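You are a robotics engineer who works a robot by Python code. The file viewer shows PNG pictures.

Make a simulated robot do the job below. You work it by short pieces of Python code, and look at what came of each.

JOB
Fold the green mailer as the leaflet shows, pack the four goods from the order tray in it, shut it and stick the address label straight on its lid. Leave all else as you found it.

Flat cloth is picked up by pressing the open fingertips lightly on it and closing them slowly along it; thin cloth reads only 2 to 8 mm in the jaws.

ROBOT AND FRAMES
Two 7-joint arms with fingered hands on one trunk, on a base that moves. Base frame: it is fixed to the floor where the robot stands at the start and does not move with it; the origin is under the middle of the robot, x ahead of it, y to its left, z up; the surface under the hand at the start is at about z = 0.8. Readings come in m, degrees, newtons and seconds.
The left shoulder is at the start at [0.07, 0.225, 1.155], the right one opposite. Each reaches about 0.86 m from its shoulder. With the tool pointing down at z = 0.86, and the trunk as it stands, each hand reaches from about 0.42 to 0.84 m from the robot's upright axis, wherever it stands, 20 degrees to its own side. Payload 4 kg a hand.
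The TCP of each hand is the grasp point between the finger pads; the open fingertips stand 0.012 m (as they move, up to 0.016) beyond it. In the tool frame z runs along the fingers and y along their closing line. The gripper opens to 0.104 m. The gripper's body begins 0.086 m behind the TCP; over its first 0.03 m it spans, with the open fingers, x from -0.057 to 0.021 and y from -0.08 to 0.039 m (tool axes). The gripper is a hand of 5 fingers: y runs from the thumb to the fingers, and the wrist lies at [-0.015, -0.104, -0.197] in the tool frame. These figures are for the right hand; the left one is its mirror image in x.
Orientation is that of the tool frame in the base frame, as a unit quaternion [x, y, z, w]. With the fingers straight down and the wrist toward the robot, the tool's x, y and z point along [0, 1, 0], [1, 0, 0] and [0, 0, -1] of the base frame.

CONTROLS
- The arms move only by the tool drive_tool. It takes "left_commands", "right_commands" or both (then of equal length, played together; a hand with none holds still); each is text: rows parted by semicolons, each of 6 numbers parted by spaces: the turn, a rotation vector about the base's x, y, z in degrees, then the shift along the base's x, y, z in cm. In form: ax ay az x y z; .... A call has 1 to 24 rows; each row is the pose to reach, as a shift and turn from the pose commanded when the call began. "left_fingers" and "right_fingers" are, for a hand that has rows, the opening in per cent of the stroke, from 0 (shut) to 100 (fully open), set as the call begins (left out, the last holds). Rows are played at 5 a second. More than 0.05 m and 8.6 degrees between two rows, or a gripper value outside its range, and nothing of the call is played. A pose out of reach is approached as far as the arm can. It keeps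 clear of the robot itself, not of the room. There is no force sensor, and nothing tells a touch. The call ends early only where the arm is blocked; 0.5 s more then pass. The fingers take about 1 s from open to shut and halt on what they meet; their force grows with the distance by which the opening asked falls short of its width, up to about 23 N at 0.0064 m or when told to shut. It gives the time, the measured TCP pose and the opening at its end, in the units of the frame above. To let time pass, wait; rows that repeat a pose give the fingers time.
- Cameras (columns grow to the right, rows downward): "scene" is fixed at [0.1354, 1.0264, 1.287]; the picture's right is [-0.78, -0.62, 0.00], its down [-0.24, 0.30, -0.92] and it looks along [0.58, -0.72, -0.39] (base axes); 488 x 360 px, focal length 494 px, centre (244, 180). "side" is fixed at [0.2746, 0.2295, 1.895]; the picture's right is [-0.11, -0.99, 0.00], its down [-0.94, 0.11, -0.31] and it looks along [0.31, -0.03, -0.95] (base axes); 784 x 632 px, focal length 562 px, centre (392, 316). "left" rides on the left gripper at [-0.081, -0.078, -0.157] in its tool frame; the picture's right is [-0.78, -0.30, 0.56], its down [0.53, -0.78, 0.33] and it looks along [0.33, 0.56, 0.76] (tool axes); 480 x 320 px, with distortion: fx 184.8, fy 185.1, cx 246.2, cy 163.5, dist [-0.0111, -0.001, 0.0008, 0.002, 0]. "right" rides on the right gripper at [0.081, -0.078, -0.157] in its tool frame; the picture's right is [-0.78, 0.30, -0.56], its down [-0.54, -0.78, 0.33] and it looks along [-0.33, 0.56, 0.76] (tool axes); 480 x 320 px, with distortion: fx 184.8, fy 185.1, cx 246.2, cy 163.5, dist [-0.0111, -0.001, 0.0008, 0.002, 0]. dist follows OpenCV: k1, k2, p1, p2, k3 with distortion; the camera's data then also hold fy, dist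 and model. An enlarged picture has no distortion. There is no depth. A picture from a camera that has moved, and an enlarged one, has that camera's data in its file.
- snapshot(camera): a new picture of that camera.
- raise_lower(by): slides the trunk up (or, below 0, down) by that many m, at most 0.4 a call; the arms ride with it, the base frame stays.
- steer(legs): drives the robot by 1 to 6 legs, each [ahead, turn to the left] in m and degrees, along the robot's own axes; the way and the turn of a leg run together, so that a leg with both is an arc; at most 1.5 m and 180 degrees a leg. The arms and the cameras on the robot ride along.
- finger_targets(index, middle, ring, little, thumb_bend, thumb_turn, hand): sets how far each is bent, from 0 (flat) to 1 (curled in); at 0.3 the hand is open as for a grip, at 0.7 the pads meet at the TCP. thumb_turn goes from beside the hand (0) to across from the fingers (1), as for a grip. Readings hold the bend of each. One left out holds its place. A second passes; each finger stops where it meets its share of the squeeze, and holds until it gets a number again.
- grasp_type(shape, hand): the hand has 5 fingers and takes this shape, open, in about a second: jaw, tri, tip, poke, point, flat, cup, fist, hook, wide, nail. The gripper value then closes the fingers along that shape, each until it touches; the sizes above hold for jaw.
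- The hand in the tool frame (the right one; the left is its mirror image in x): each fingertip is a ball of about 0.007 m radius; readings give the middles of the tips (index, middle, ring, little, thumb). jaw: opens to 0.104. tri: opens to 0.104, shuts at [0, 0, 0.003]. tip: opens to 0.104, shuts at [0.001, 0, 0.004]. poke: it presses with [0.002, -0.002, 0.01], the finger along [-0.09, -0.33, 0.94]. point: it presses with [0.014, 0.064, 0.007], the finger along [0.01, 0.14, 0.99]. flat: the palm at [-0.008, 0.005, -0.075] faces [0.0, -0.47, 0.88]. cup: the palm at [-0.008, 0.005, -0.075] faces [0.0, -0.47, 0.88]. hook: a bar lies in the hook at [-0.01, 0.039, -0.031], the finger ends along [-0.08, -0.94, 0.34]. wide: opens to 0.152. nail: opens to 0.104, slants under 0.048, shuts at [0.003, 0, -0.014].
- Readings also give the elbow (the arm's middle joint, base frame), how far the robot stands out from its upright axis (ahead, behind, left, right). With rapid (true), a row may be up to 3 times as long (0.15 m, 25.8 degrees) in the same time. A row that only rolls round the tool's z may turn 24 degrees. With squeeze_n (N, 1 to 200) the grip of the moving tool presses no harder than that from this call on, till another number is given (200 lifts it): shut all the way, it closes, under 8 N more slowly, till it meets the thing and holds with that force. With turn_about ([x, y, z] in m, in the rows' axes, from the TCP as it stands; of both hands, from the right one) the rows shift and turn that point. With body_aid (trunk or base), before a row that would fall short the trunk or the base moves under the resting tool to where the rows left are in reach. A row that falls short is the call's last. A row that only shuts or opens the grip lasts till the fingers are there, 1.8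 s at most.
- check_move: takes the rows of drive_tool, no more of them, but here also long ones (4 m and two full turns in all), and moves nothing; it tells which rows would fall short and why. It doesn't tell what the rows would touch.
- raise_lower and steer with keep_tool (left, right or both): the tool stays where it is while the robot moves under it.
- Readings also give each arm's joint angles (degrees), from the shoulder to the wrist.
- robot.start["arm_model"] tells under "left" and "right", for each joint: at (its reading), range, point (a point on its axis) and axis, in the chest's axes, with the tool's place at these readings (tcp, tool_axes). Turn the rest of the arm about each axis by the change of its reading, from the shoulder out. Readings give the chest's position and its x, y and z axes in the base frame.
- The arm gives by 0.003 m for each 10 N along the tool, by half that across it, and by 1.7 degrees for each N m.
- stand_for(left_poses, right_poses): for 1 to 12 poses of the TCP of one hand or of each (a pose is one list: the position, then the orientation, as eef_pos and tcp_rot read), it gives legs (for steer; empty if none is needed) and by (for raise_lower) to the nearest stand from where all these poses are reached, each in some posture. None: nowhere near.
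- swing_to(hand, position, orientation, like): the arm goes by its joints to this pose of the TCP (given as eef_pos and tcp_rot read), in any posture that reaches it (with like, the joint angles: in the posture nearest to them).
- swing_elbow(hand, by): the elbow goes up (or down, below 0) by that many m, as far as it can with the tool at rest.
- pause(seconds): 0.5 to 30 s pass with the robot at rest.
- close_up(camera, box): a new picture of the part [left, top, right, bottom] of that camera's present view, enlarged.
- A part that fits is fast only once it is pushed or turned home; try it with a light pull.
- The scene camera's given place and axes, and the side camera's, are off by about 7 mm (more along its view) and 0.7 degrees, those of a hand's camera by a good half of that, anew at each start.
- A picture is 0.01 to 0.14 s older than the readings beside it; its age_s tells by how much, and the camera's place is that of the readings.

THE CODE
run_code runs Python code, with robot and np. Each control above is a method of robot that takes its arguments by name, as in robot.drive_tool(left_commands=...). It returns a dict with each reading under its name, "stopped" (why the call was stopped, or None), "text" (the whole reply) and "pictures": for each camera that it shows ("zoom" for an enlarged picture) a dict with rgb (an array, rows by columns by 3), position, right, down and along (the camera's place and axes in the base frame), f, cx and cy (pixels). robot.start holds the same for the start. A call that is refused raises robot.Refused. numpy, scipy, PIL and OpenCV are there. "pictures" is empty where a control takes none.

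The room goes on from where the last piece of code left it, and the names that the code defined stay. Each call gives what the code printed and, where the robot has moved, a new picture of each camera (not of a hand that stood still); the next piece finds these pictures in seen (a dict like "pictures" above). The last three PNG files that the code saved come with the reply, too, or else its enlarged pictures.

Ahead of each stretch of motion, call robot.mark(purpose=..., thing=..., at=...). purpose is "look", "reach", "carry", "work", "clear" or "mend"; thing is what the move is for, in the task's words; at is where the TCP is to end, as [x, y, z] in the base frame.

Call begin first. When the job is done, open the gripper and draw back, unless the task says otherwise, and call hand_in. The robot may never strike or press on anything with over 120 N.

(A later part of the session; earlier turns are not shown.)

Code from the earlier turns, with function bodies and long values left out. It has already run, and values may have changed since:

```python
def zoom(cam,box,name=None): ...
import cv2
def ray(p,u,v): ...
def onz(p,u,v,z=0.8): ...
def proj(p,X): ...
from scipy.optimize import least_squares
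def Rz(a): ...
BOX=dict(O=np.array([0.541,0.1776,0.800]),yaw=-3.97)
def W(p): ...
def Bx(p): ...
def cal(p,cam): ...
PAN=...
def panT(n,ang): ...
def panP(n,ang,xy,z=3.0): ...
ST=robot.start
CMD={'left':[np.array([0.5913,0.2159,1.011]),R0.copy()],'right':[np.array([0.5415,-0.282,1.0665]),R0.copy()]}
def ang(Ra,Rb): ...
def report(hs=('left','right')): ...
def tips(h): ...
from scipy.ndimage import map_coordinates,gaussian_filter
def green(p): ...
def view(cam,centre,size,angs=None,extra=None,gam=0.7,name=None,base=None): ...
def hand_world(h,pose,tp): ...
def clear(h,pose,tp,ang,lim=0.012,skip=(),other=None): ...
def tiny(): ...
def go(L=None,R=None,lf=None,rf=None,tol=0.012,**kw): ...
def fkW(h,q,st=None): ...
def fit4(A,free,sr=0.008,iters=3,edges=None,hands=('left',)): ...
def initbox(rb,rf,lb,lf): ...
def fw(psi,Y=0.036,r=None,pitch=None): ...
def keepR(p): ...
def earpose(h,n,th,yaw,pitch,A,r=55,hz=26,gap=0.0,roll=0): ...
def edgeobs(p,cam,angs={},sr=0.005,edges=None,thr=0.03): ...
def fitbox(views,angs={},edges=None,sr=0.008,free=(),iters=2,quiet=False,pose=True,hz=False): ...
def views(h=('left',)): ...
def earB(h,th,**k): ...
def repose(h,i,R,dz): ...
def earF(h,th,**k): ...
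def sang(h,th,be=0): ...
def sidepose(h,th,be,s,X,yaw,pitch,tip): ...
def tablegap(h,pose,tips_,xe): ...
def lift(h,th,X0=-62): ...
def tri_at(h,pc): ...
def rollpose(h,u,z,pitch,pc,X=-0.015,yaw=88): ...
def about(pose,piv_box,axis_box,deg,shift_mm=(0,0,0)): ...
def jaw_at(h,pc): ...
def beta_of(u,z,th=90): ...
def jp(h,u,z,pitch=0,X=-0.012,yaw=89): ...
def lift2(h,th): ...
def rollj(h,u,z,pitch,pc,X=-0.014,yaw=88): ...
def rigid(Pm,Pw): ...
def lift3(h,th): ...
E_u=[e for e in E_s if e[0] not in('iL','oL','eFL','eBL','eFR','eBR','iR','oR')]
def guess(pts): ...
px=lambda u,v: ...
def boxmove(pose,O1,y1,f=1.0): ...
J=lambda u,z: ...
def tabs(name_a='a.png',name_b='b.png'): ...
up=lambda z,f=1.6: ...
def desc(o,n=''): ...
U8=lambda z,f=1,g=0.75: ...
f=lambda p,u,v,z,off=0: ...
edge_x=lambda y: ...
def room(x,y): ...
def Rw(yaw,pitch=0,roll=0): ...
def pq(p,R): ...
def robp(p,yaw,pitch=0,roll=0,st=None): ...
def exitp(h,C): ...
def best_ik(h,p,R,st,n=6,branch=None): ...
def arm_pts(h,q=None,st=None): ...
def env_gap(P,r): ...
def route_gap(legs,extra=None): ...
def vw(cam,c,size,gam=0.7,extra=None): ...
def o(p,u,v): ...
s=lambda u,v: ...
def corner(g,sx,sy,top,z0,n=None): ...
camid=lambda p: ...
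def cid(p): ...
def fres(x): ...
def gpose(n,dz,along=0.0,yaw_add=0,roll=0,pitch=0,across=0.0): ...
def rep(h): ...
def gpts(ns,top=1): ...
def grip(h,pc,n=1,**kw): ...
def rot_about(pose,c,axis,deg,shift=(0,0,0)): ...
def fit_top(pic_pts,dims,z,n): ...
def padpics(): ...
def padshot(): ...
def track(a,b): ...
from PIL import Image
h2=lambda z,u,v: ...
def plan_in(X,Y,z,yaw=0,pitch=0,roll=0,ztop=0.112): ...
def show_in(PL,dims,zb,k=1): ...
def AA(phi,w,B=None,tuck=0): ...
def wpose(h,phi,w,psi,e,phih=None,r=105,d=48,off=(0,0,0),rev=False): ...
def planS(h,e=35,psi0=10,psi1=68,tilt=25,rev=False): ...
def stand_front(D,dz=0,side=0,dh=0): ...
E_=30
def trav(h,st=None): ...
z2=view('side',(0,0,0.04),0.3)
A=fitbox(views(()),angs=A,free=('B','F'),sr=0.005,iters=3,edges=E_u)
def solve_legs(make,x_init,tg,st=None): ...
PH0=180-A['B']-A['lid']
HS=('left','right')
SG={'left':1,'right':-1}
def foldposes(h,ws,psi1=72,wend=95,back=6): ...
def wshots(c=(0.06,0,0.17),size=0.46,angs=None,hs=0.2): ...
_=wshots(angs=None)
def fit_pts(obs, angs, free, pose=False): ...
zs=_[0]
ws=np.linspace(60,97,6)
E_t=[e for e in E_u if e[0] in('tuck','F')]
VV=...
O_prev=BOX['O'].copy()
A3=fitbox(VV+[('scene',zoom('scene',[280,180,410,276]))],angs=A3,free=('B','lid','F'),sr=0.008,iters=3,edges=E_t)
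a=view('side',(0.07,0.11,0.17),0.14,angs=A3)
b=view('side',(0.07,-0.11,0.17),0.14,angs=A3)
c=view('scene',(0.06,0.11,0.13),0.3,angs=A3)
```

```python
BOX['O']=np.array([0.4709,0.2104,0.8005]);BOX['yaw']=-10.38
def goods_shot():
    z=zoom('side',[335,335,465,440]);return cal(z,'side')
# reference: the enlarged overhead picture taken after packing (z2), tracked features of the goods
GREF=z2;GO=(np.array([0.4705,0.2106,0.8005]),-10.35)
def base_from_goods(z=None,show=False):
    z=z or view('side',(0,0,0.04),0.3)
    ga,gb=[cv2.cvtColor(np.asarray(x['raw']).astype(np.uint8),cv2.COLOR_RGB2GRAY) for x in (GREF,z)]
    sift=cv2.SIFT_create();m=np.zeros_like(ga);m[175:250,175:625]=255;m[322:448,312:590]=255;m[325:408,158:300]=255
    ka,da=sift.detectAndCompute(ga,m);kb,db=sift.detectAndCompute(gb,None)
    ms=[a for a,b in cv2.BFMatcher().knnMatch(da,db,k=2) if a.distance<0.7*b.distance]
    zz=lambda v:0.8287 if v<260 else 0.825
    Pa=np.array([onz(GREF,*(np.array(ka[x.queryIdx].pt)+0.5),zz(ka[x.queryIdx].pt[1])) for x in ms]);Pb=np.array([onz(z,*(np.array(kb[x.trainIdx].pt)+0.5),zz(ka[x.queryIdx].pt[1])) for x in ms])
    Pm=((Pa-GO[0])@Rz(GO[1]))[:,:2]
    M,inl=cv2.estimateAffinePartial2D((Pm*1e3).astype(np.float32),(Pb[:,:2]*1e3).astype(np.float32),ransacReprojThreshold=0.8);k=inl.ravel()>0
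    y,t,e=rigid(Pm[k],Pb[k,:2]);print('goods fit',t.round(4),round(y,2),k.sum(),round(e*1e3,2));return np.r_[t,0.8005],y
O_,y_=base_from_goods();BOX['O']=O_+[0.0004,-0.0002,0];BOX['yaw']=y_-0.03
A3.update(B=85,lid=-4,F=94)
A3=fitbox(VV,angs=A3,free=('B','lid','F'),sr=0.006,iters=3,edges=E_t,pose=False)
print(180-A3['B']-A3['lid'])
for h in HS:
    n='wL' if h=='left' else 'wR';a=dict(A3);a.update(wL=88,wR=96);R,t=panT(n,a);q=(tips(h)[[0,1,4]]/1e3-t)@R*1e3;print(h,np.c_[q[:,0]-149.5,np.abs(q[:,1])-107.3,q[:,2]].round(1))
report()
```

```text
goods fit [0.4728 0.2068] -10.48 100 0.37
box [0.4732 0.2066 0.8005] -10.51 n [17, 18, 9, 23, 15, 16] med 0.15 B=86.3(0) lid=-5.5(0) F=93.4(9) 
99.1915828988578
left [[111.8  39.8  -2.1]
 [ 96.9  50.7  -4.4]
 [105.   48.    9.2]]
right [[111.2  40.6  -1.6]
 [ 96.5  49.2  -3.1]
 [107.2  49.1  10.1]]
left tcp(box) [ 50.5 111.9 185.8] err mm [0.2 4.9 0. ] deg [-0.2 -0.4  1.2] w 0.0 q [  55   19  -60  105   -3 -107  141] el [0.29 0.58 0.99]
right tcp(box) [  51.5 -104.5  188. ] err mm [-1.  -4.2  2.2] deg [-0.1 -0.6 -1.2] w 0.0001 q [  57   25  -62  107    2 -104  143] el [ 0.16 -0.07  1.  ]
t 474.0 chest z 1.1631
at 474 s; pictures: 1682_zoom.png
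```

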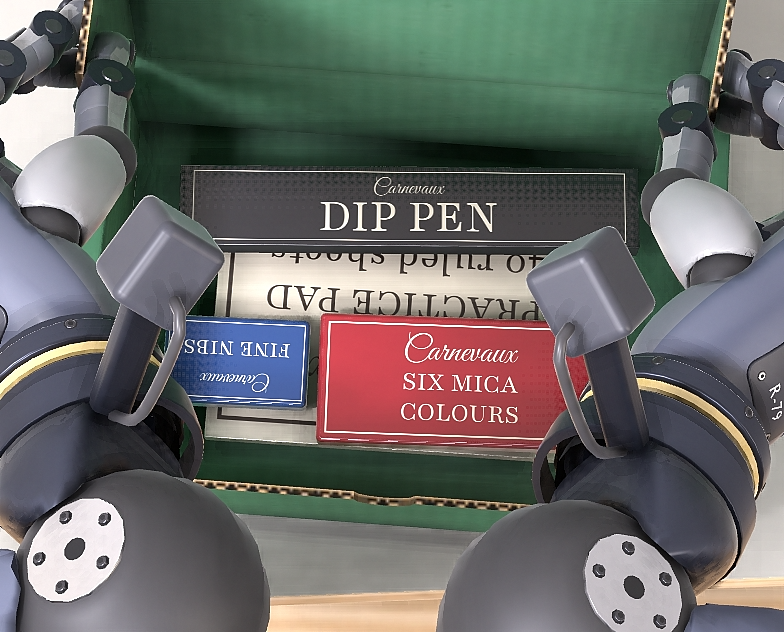

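```python
A.update(B=A3['B'],lid=A3['lid'],F=A3['F']);PH1=180-A['B']-A['lid']
WC={'left':99.3,'right':99.0}
def tiltpose(h,ph,fr=0.3,dx=0): return wpose(h,ph,WC[h],72,E_,PH0+2-(PH1-ph)*fr,r=104,d=49,off=(dx,0,0))
for h in HS: print((Bx(tiltpose(h,PH1)[0])*1e3).round(1),(Bx(CMD[h][0])*1e3).round(1),ang(tiltpose(h,PH1)[1],CMD[h][1]).round(1))
phs=[97,93,88,83,78]
ok=go(L=[tiltpose('left',p) for p in phs],R=[tiltpose('right',p) for p in phs]);report()
def lidstate(ph,w=(92,92),show=True):
    global A3
    try:
        O_,y_=base_from_goods();BOX['O']=O_+[0.0004,-0.0002,0];BOX['yaw']=y_-0.03
    except Exception as e: print('no goods',e)
    A3=AA(ph,92);A3.update(wL=w[0],wR=w[1])
    VV=[('side',zoom('side',[300,270,410,359])),('side',zoom('side',[390,270,500,359])),('side',zoom('side',[320,330,480,459])),('scene',zoom('scene',[280,60,460,193])),('left',zoom('left',[260,60,480,207])),('right',zoom('right',[0,60,220,207]))]
    A3=fitbox(VV,angs=A3,free=('B','lid'),sr=0.012,iters=4,edges=E_t[:1]+E_t[3:],pose=False);print('phi',180-A3['B']-A3['lid'])
lidstate(78)
a=view('side',(0.04,0.11,0.15),0.16,angs=A3);b=view('side',(0.04,-0.11,0.15),0.16,angs=A3)
Image.fromarray(np.hstack([a['im'],b['im']])).save('a.png')
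c=view('scene',(0.05,0.11,0.11),0.2);Image.fromarray(up(c,2)).save('b.png')
a=view('left',(0.06,0.11,0.085),0.12);b=view('right',(0.06,-0.11,0.085),0.12);Image.fromarray(np.hstack([up(a),up(b)])).save('c.png')
```

```text
[ 49.  101.7 186.6] [ 51.2 107.  185.8] 0.1
[  49.  -101.9  186.6] [  51.7 -100.2  185.8] 0.1
left tcp(box) [  5.4 107.7 172.9] err mm [-1.5  6.4  5.2] deg [-0.5 -1.   1.4] w 0.0 q [  50   20  -65  113  -14 -110  147] el [0.27 0.59 0.96]
right tcp(box) [   6.8 -105.8  174.3] err mm [-1.9 -3.6  6.6] deg [-0.1 -0.6 -1.1] w 0.0001 q [  52   28  -66  117   -7 -106  149] el [ 0.14 -0.08  0.98]
t 475.5 chest z 1.1603
goods fit [0.4651 0.1927] -11.25 51 0.61
box [0.4655 0.1925 0.8005] -11.28 n [10, 14, 1, 7, 4, 9] med 0.4 B=96.1(0) lid=0.0(0) 
phi 83.86261041977377
at 476 s; pictures: scene, right, left, side, a.png, b.png, c.png
```

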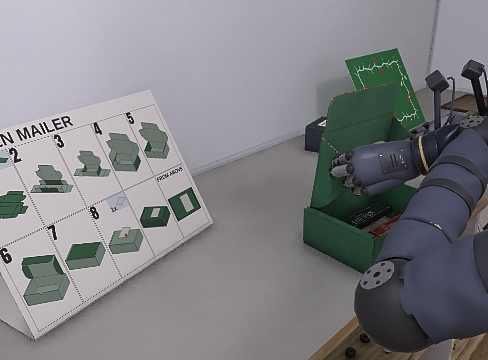

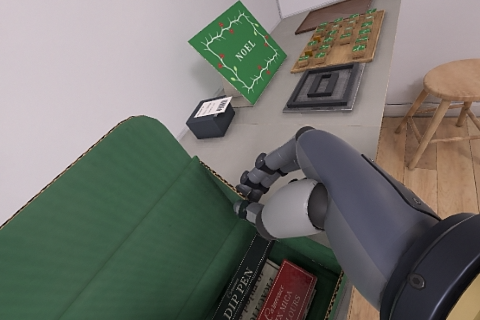

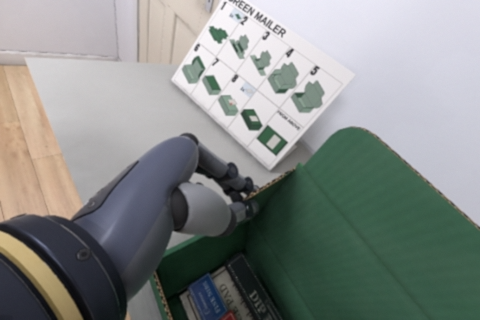

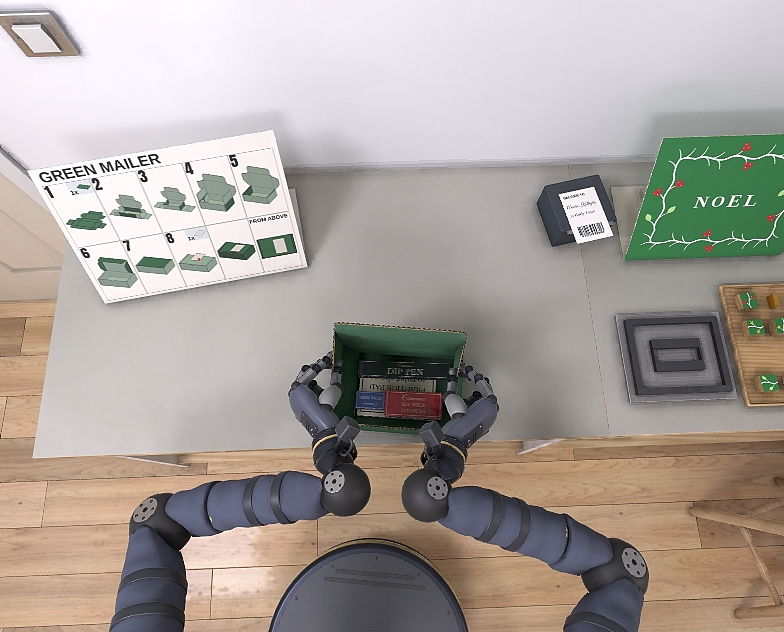

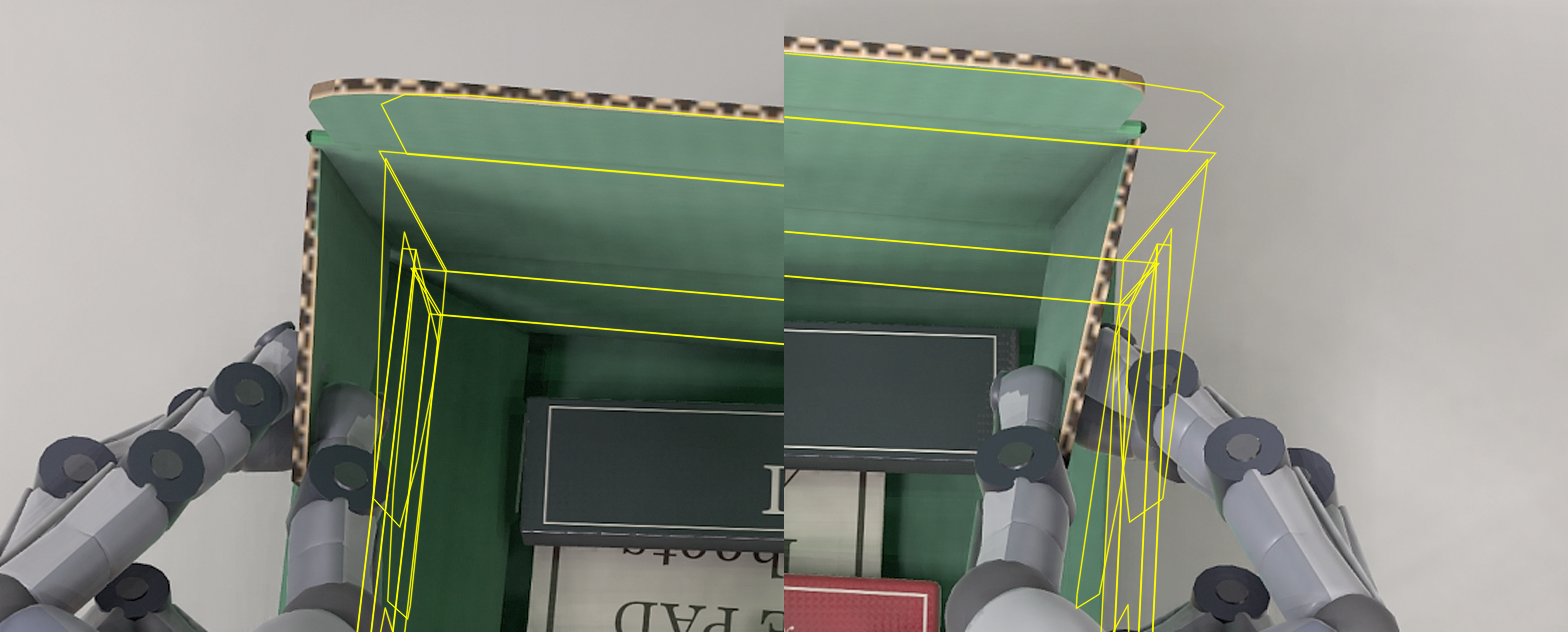

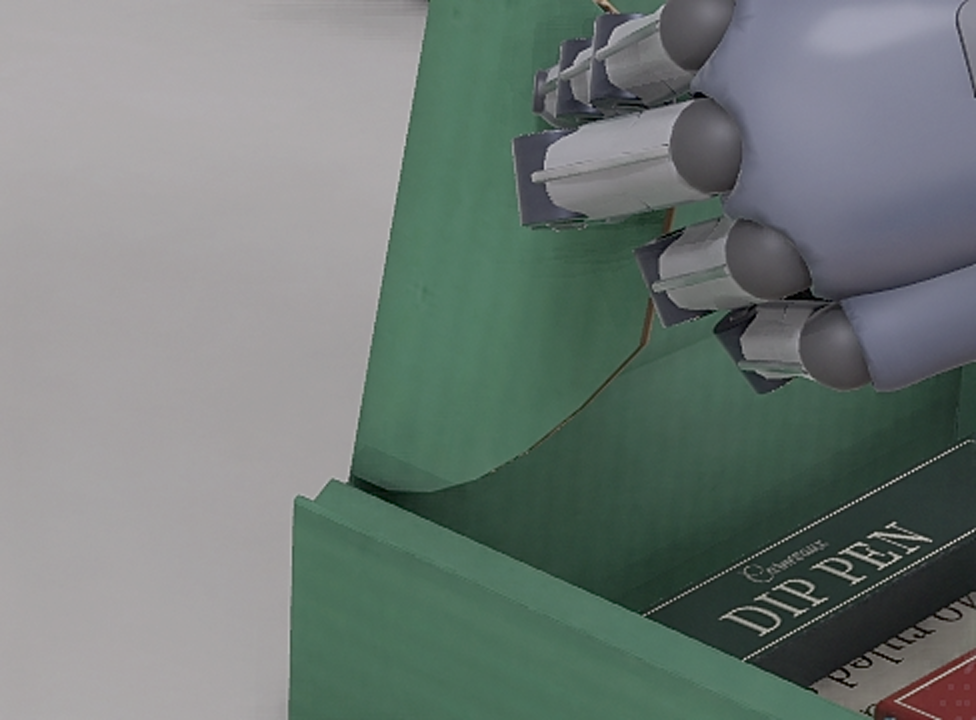

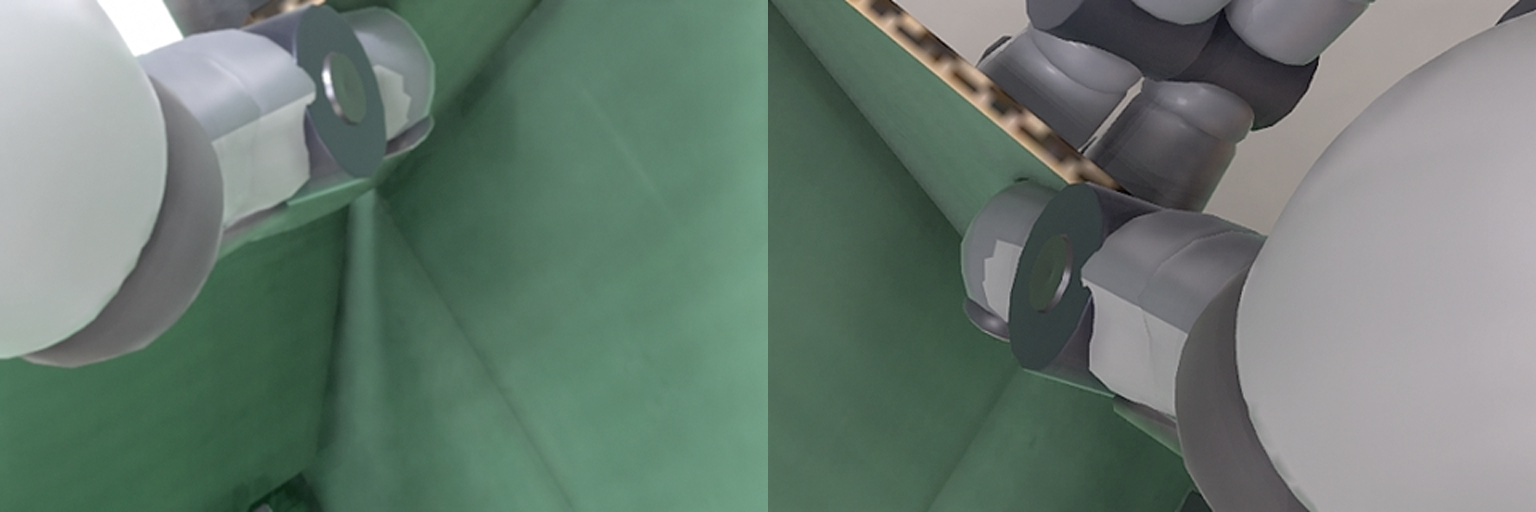

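```python
BOX['O']=np.array([0.4732,0.2066,0.8005]);BOX['yaw']=-10.5
a=view('side',(0.0,0.0,0.08),0.32,gam=0.55);Image.fromarray(a['im']).save('a.png')
b=view('left',(0.0,0.09,0.04),0.24,gam=0.5);c=view('right',(0.0,-0.09,0.04),0.24,gam=0.5);Image.fromarray(np.hstack([up(b),up(c)])).save('b.png')
d=view('scene',(0.0,0.09,0.06),0.3,gam=0.6);Image.fromarray(up(d,2)).save('c.png')
for h in HS: print(h,tips(h)[[0,1,4]])
```

```text
left [[ 15.8 109.9 179.6]
 [  6.1 112.5 164.7]
 [  6.7  98.7 172.9]]
right [[  14.  -109.   178.4]
 [   7.4 -109.1  165.5]
 [   7.   -96.   173.4]]
at 476 s; pictures: a.png, b.png, c.png
```

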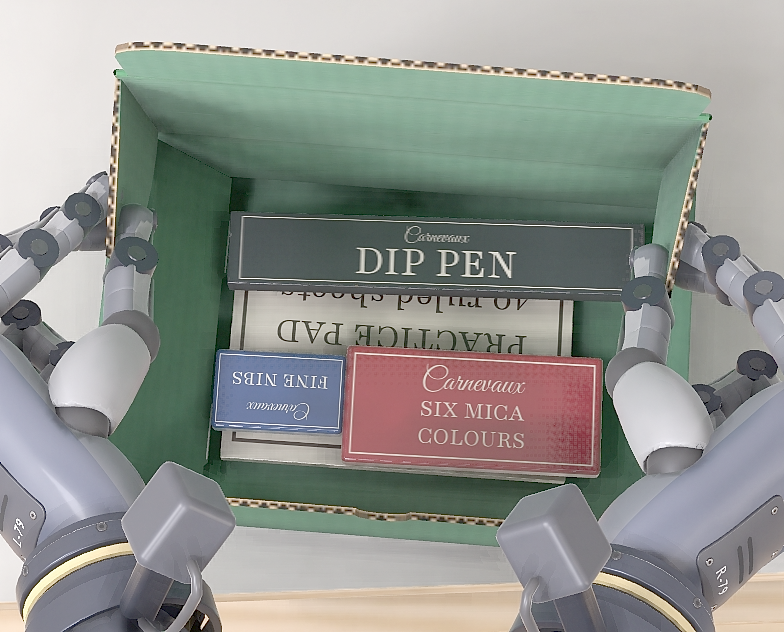

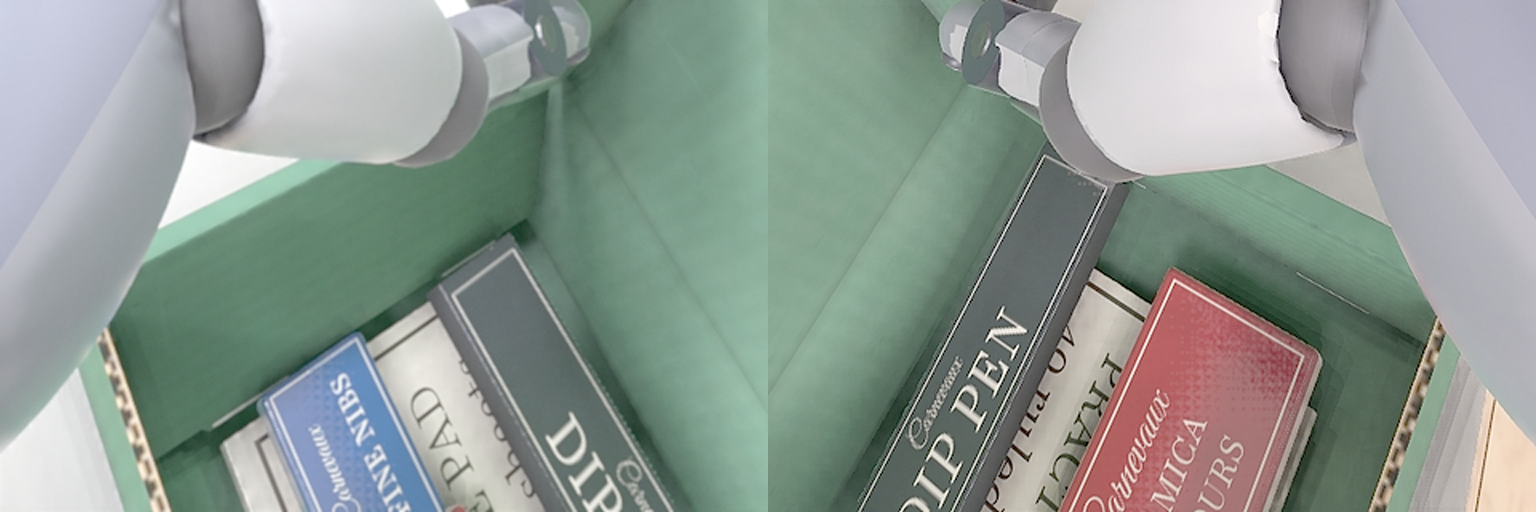

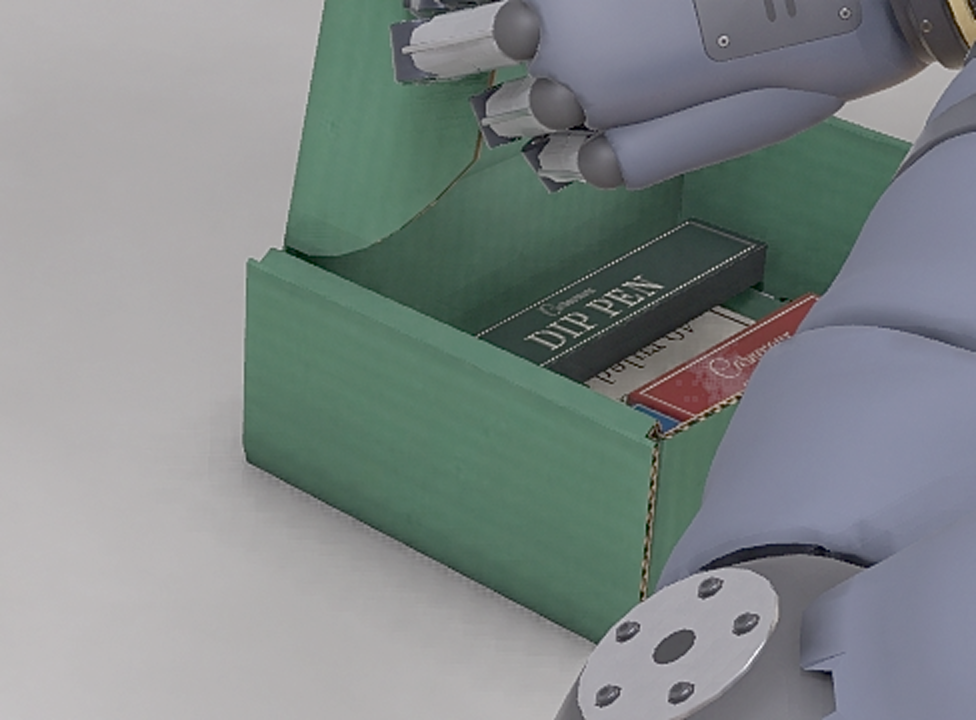

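```python
b=view('left',(-0.04,0.085,0.01),0.08,gam=0.45);b2=view('left',(0.04,0.085,0.01),0.08,gam=0.45)
c=view('right',(-0.04,-0.11,0.005),0.08,gam=0.45);d=view('scene',(-0.076,0.115,0.072),0.06,gam=0.5)
e=view('scene',(0.076,0.115,0.072),0.06,gam=0.5)
Image.fromarray(np.vstack([np.hstack([up(b),up(b2)]),np.hstack([up(c),np.zeros_like(up(c))])])).save('a.png')
Image.fromarray(np.hstack([up(e),up(d)])).save('b.png')
A3=AA(82,92);A3.update(wL=90,wR=96)
E_base=[('F',(-149.5,-110),(-149.5,-15)),('F',(-149.5,15),(-149.5,110)),('floor',(-70,117.5),(70,117.5))]
VV=[('side',zoom('side',[300,300,410,389])),('side',zoom('side',[390,300,500,389])),('side',zoom('side',[330,380,460,470])),('scene',zoom('scene',[280,60,460,193])),('scene',zoom('scene',[285,190,405,279])),('left',zoom('left',[260,60,480,207])),('right',zoom('right',[0,60,220,207]))]
a=view('side',(0.0,0.0,0.08),0.32,gam=0.55,angs=A3);Image.fromarray(a['im']).save('c.png')
```

```text
at 476 s; pictures: a.png, b.png, c.png
```

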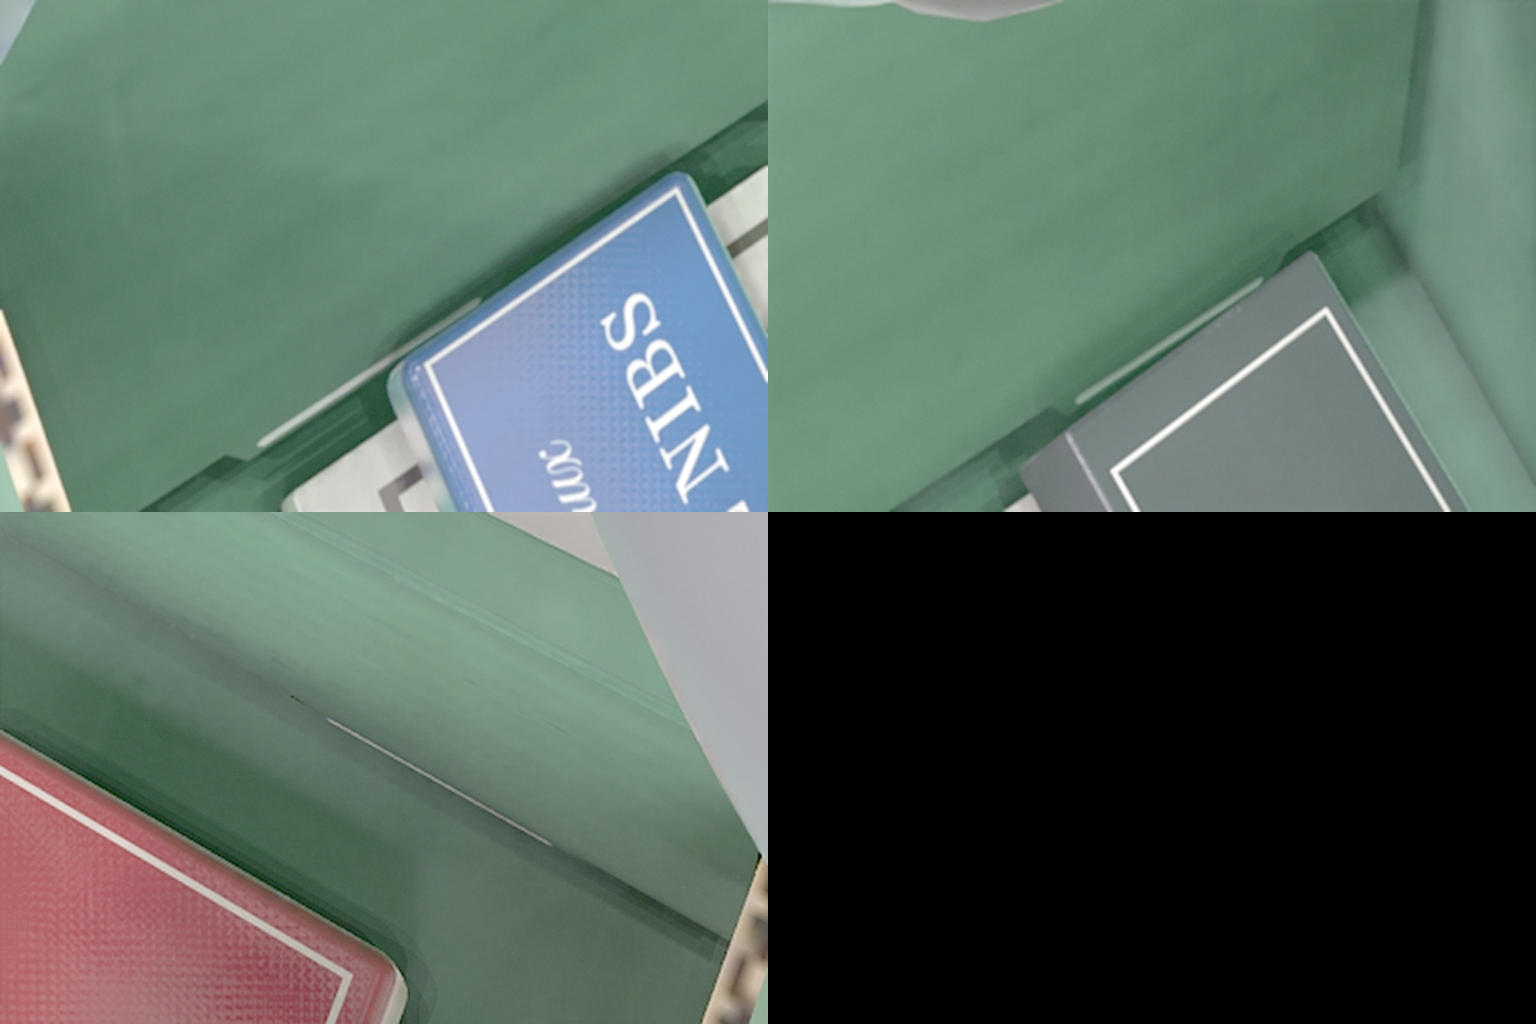

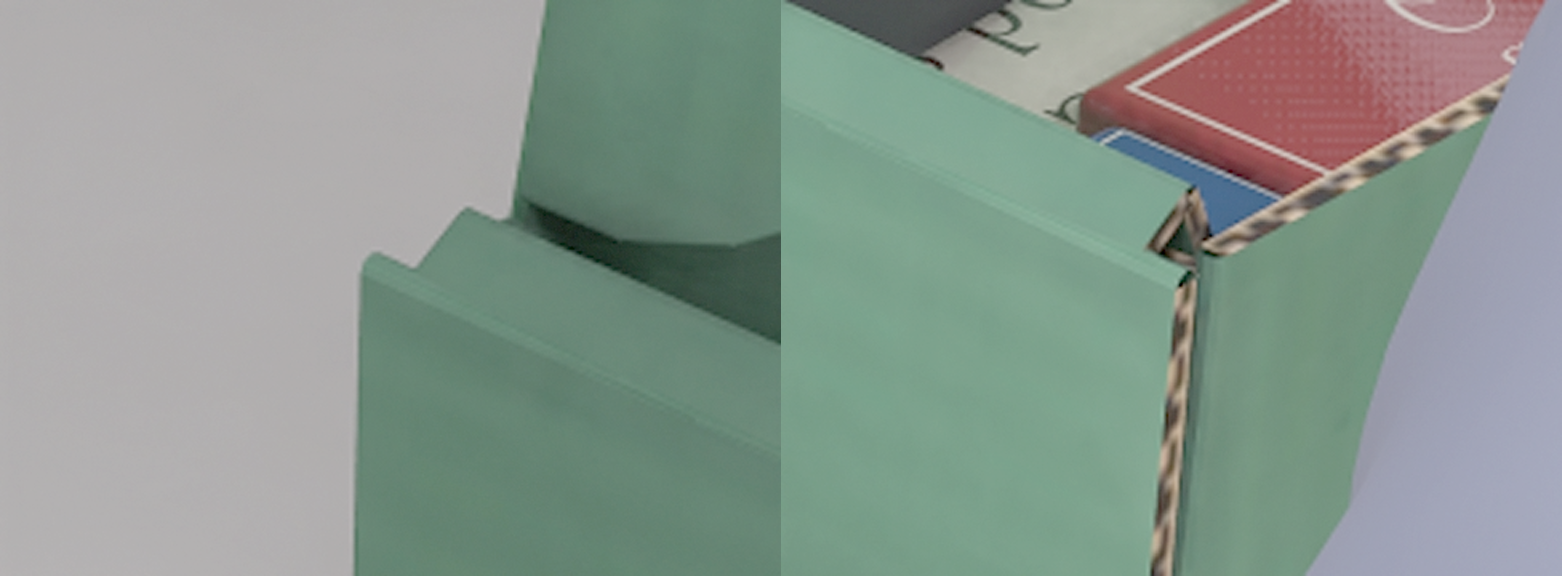

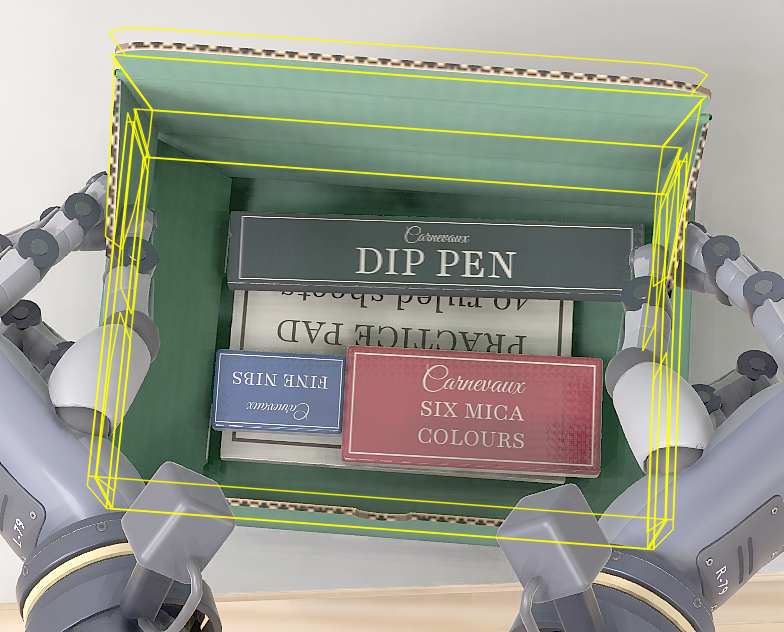

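```python
def onplane(p,u,v,n,d):
    # plane n.x=d in box frame
    o_,r_=ray(p,u,v);ob=Bx(o_);rb=r_@Rz(BOX['yaw']);t=(d-ob@n)/(rb@n);return ob+t*rb
sc=view('scene',(0.0,0.09,0.04),0.28,gam=0.6);sd=view('side',(-0.04,0.0,0.04),0.30,gam=0.55)
E_base=[('F',(-149.5,-110),(-149.5,-15)),('F',(-149.5,15),(-149.5,110))]
def base_obs(views,edges,z):
    out=[]
    for c,p in views:
        pc=cal(p,c);g=green(p);H_,W_=g.shape
        for a,b,inw in edges:
            a=np.array(a)/1e3;b=np.array(b)/1e3
            for t in np.linspace(0.1,0.9,14):
                P=a+(b-a)*t;q=proj(pc,W(np.array([P,P+(b-a)*0.01,P+np.array(inw)*0.003])));d=q[1]-q[0];d/=np.linalg.norm(d);nr=np.array([-d[1],d[0]])
                if nr@(q[2]-q[0])>0: nr=-nr
                r=z*pc['f']/np.linalg.norm(W(P)-pc['position']);s=np.arange(-r-2,r+2,0.25);S=q[0]+s[:,None]*nr
                if S.min()<2 or S[:,0].max()>W_-3 or S[:,1].max()>H_-3: continue
                v=map_coordinates(g,[S[:,1]-0.5,S[:,0]-0.5],order=1);gr=np.gradient(v)[8:-8];i=np.argmin(gr*np.exp(-(s[8:-8]/r)**2*0.5))+8
                if v[i-8]<0.06 or v[i:i+9].min()>0.04: continue
                out.append((pc,P,S[i],nr))
    return out
def fitbase(sr=0.01,quiet=False,extra=()):
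    Vs=[('side',zoom('side',[315,385,470,470]))];Vc=[('scene',zoom('scene',[285,180,465,313]))]
    for it,z in enumerate((sr,sr/2,0.0025)):
        ob=base_obs(Vs,[((-81,-110,1),(-81,110,1),(1,0,0))],z)+base_obs(Vc,[((-74,120.3,1),(74,120.3,1),(0,-1,1)),((-81,-110,1),(-81,110,1),(1,0,1)),((77.8,120.3,5),(77.8,120.3,70),(-1,0,0))],z)+list(extra)
        O0=BOX['O'].copy();y0=BOX['yaw']
        def f(x): return np.r_[[(proj(pc,(O0+[x[0]/1e3,x[1]/1e3,0]+Rz(y0+x[2])@P)[None])[0]-S)@nr*np.linalg.norm(W(P)-pc['position'])/pc['f']*1e3 for pc,P,S,nr in ob],x*0.02]
        s=least_squares(f,np.zeros(3),loss='cauchy',f_scale=1.0);BOX['O']=O0+[s.x[0]/1e3,s.x[1]/1e3,0];BOX['yaw']=y0+s.x[2]
    if not quiet: print('base',BOX['O'].round(4),round(BOX['yaw'],2),len(ob),np.median(np.abs(s.fun)).round(2))
fitbase(0.012)
A3=AA(81,92,B=91);A3.update(wL=90,wR=96)
VV=[('side',zoom('side',[300,300,410,389])),('side',zoom('side',[390,300,500,389])),('side',zoom('side',[330,380,460,470])),('scene',zoom('scene',[280,60,460,193])),('left',zoom('left',[260,60,480,207])),('right',zoom('right',[0,60,220,207]))]
A3=fitbox(VV,angs=A3,free=('B','lid','F'),sr=0.008,iters=3,edges=E_t,pose=False);print('phi',180-A3['B']-A3['lid'])
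a=view('side',(0.0,0.0,0.08),0.32,gam=0.55,angs=A3);Image.fromarray(a['im']).save('a.png')
c=view('scene',(0.0,0.09,0.06),0.3,gam=0.6,angs=A3);Image.fromarray(up(c,2)).save('b.png');tiny()
for u,v in [(1152,248),(1192,188),(1186,283),(1205,240)]: print((onplane(d,(u-781)/1.6,v/1.6,np.array([1.,0,0]),-0.074)*1e3).round(1))
for u,v in [(415,268),(467,208),(368,254),(520,203)]: print((onplane(e,u/1.6,v/1.6,np.array([1.,0,0]),0.074)*1e3).round(1))
```

```text
base [0.4718 0.2017 0.8005] -10.65 36 0.12
box [0.4718 0.2017 0.8005] -10.65 n [13, 15, 9, 13, 5, 12] med 0.2 B=91.0(0) lid=7.9(0) F=90.1(9) 
phi 81.08666911542086
[-74.  119.   74.1]
[-74.  114.4  77.7]
[-74.  113.8  69. ]
[-74.  111.8  72.1]
[ 74.  119.7  74.5]
[ 74.  114.1  77.8]
[ 74.  125.2  77.5]
[ 74.  108.   76.3]
at 476 s; pictures: a.png, b.png
```

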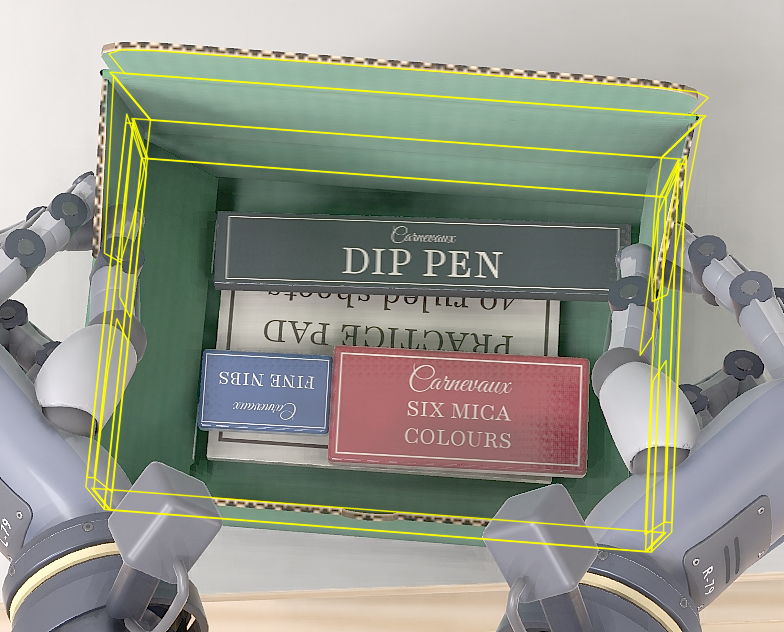

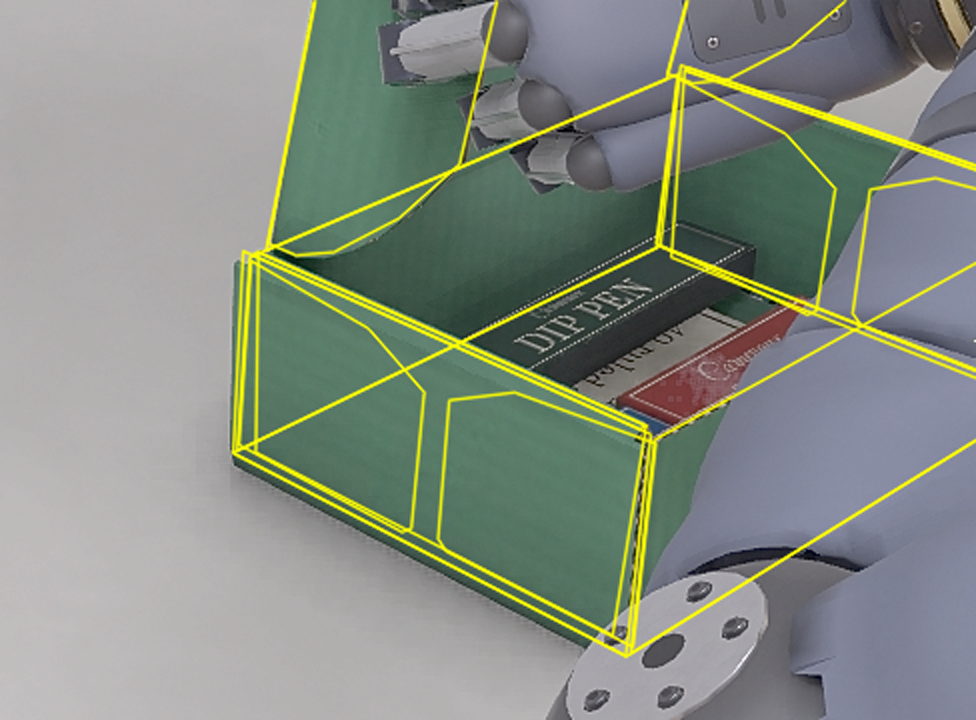

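```python
Ocur,ycur=BOX['O'].copy(),BOX['yaw']
BOX['O']=np.array([0.4709,0.2104,0.8005]);BOX['yaw']=-10.38
for u,v in [(75,506),(380,527.5),(684,549)]: print((Bx(onz(GREF,u,v,0.8015))*1e3).round(1))
raw=dict(GREF);raw['rgb']=GREF['raw']
g=green(raw);pts=[]
for u in range(120,660,40):
    col=g[490:560,u];i=np.argmin(np.gradient(col)+ (np.arange(70)<(506+(u-75)*43/609-490-6))*1);pts.append(Bx(onz(GREF,u+0.5,490+i+0.5,0.8015))*1e3)
print(np.round(pts,1)[:,0]);XF=np.median(np.array(pts)[:,0])
BOX['O']=Ocur;BOX['yaw']=ycur
def fitall(a,free=('B','lid','F'),sr=0.008,edges=None,hands=True):
    # base front edge (overhead) fixes X and yaw; lid edges fix Y and the angles
    a=dict(a)
    Vs=[('side',zoom('side',[315,385,470,470]))]
    VV=[('side',zoom('side',[300,270,410,359])),('side',zoom('side',[390,270,500,359])),('side',zoom('side',[320,340,470,461])),('scene',zoom('scene',[280,60,460,193])),('scene',zoom('scene',[280,150,460,283]))]
    if hands: VV+=[('left',zoom('left',[260,60,480,207])),('right',zoom('right',[0,60,220,207]))]
    for z in (sr,sr/2,0.0025):
        ob=base_obs(Vs,[((XF,-110,1),(XF,110,1),(1,0,0))],z);E=[(cal(p,c),edgeobs(p,c,a,z,edges or E_t)) for c,p in VV]
        O0=BOX['O'].copy();y0=BOX['yaw']
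        def f(x):
            b=dict(a);b.update({n:a[n]+x[3+i] for i,n in enumerate(free)});R=Rz(y0+x[2]);O=O0+[x[0]/1e3,x[1]/1e3,0];T={n:panT(n,b) for n in PAN}
            r=[x*0.05,[2*(proj(pc,(O+R@P)[None])[0]-S)@nr*np.linalg.norm(W(P)-pc['position'])/pc['f']*1e3 for pc,P,S,nr in ob]]
            for pc,e in E:
                if not e: continue
                X=O+np.array([T[o[0]][0]@o[1]/1e3+T[o[0]][1] for o in e])@R.T
                r.append(np.sum((proj(pc,X)-np.array([o[2] for o in e]))*np.array([o[3] for o in e]),1)*np.linalg.norm(X-pc['position'],axis=1)/pc['f']*1e3)
            return np.concatenate(r)
        s=least_squares(f,np.zeros(3+len(free)),loss='cauchy',f_scale=1.0);BOX['O']=O0+[s.x[0]/1e3,s.x[1]/1e3,0];BOX['yaw']=y0+s.x[2];a.update({n:a[n]+s.x[3+i] for i,n in enumerate(free)})
    print('box',BOX['O'].round(4),round(BOX['yaw'],2),len(ob),[len(e) for _,e in E],'med %.2f'%np.median(np.abs(s.fun)),{n:round(float(a[n]),1) for n in free},'phi %.1f'%(180-a['B']-a['lid']));return a
A3=fitall(A3)
a=view('side',(0.0,0.0,0.08),0.32,gam=0.55,angs=A3);Image.fromarray(a['im']).save('a.png');tiny();report()
```

```text
[-76.8 118.    1. ]
[-76.5  -1.2   1. ]
[ -76.3 -119.4    1. ]
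[-77.3 -77.3 -77.3 -77.  -77.  -77.  -77.1 -77.1 -77.1 -76.8 -76.8 -76.8 -76.9 -76.9]
box [0.4688 0.2061 0.8005] -10.89 9 [17, 14, 9, 14, 3, 11, 12] med 0.17 {'B': 103.1, 'lid': -9.1, 'F': 93.6} phi 86.0
left tcp(box) [  9.  109.1 172.9] err mm [-1.5  6.4  5.2] deg [-0.5 -1.   1.4] w 0.0 q [  50   20  -65  113  -14 -110  147] el [0.27 0.59 0.96]
right tcp(box) [  11.8 -104.4  174.3] err mm [-1.9 -3.6  6.6] deg [-0.1 -0.6 -1.1] w 0.0001 q [  52   28  -66  117   -7 -106  149] el [ 0.14 -0.08  0.98]
t 475.5 chest z 1.1603
at 476 s; pictures: a.png
```

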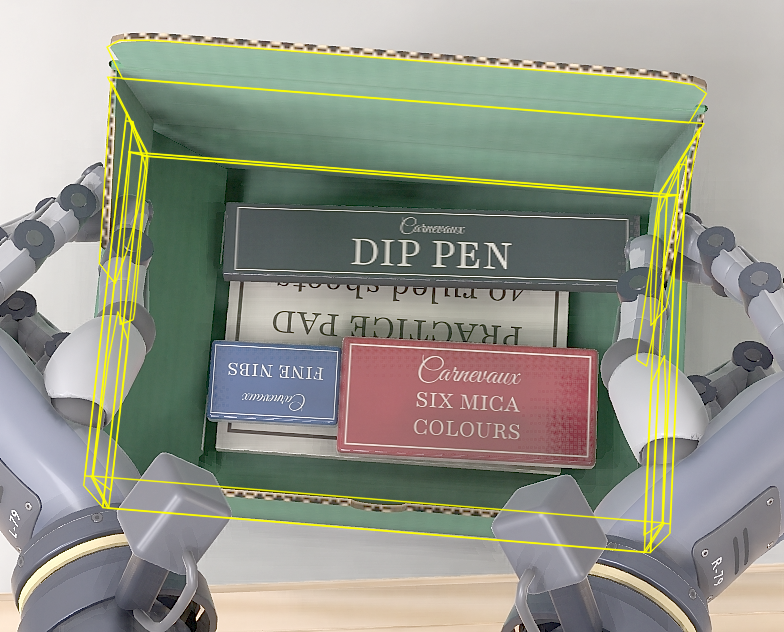

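```python
A.update(B=87,lid=180-87-97,F=A3['F'])
def wp2(h,ph,w,psi,phih,B=87,dx=0):
    n='wL' if h=='left' else 'wR';sg=SG[h]
    P=panP(n,AA(ph,w,B=B),[(149.5+104,sg*(107.3+49))],1.5)[0]+[dx/1e3,0,0]
    Rwd=wpose(h,ph,w,psi,E_,phih)[1];return (W(P)-Rwd@[0,0,0.003],Rwd)
BK={}
for h in HS:
    BK[h]=[wp2(h,84,98,72,95,B=90),wp2(h,89,97,71,99,B=88.5),wp2(h,94,95,70,103,B=87.5),wp2(h,97,90,68,106),wp2(h,98,82,65,107),wp2(h,98,73,61,107),wp2(h,98,65,58,107)]
    print(h,[(Bx(p)*1e3).round().tolist() for p,_ in [CMD[h]]+BK[h]],[round(ang(a[1],b[1]),1) for a,b in zip([CMD[h]]+BK[h],BK[h])])
print([clear('left',pl,tri_at('left',3),A,lim=-1,other=hand_world('right',pr,tri_at('right',3))) for pl,pr in zip(BK['left'],BK['right'])])
robot.mark(purpose="mend",thing="left side wall of the mailer",at=list(BK['left'][-1][0]))
ok=go(L=BK['left'],R=BK['right']);report()
S_=wshots();tiny()
```

```text
left [[12.0, 103.0, 168.0], [16.0, 103.0, 175.0], [27.0, 104.0, 179.0], [38.0, 105.0, 184.0], [44.0, 110.0, 186.0], [47.0, 117.0, 186.0], [49.0, 124.0, 186.0], [51.0, 131.0, 186.0]] [np.float64(3.4), np.float64(4.1), np.float64(4.1), np.float64(3.6), np.float64(3.2), np.float64(4.0), np.float64(3.0)]
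right [[13.0, -101.0, 168.0], [16.0, -103.0, 175.0], [27.0, -104.0, 179.0], [38.0, -105.0, 184.0], [44.0, -110.0, 186.0], [47.0, -117.0, 186.0], [49.0, -124.0, 186.0], [51.0, -131.0, 186.0]] [np.float64(3.4), np.float64(4.1), np.float64(4.1), np.float64(3.6), np.float64(3.2), np.float64(4.0), np.float64(3.0)]
['HAND:wrist/wrist:34', 'HAND:wrist/wrist:43', '', '', '', '', '']
left tcp(box) [ 50.  131.9 187.3] err mm [-0.9  1.4  1.7] deg [-0.  -0.3  0.3] w 0.0 q [ 52  26 -49 109  14 -98 126] el [0.28 0.63 0.99]
right tcp(box) [  51.6 -132.5  186.1] err mm [ 0.1 -1.8  0.5] deg [ 0.1 -0.  -0.4] w 0.0001 q [ 56  35 -52 111  21 -93 129] el [ 0.13 -0.12  1.01]
t 477.3 chest z 1.1607
at 477 s; pictures: scene, right, left, side, a.png, b.png
```

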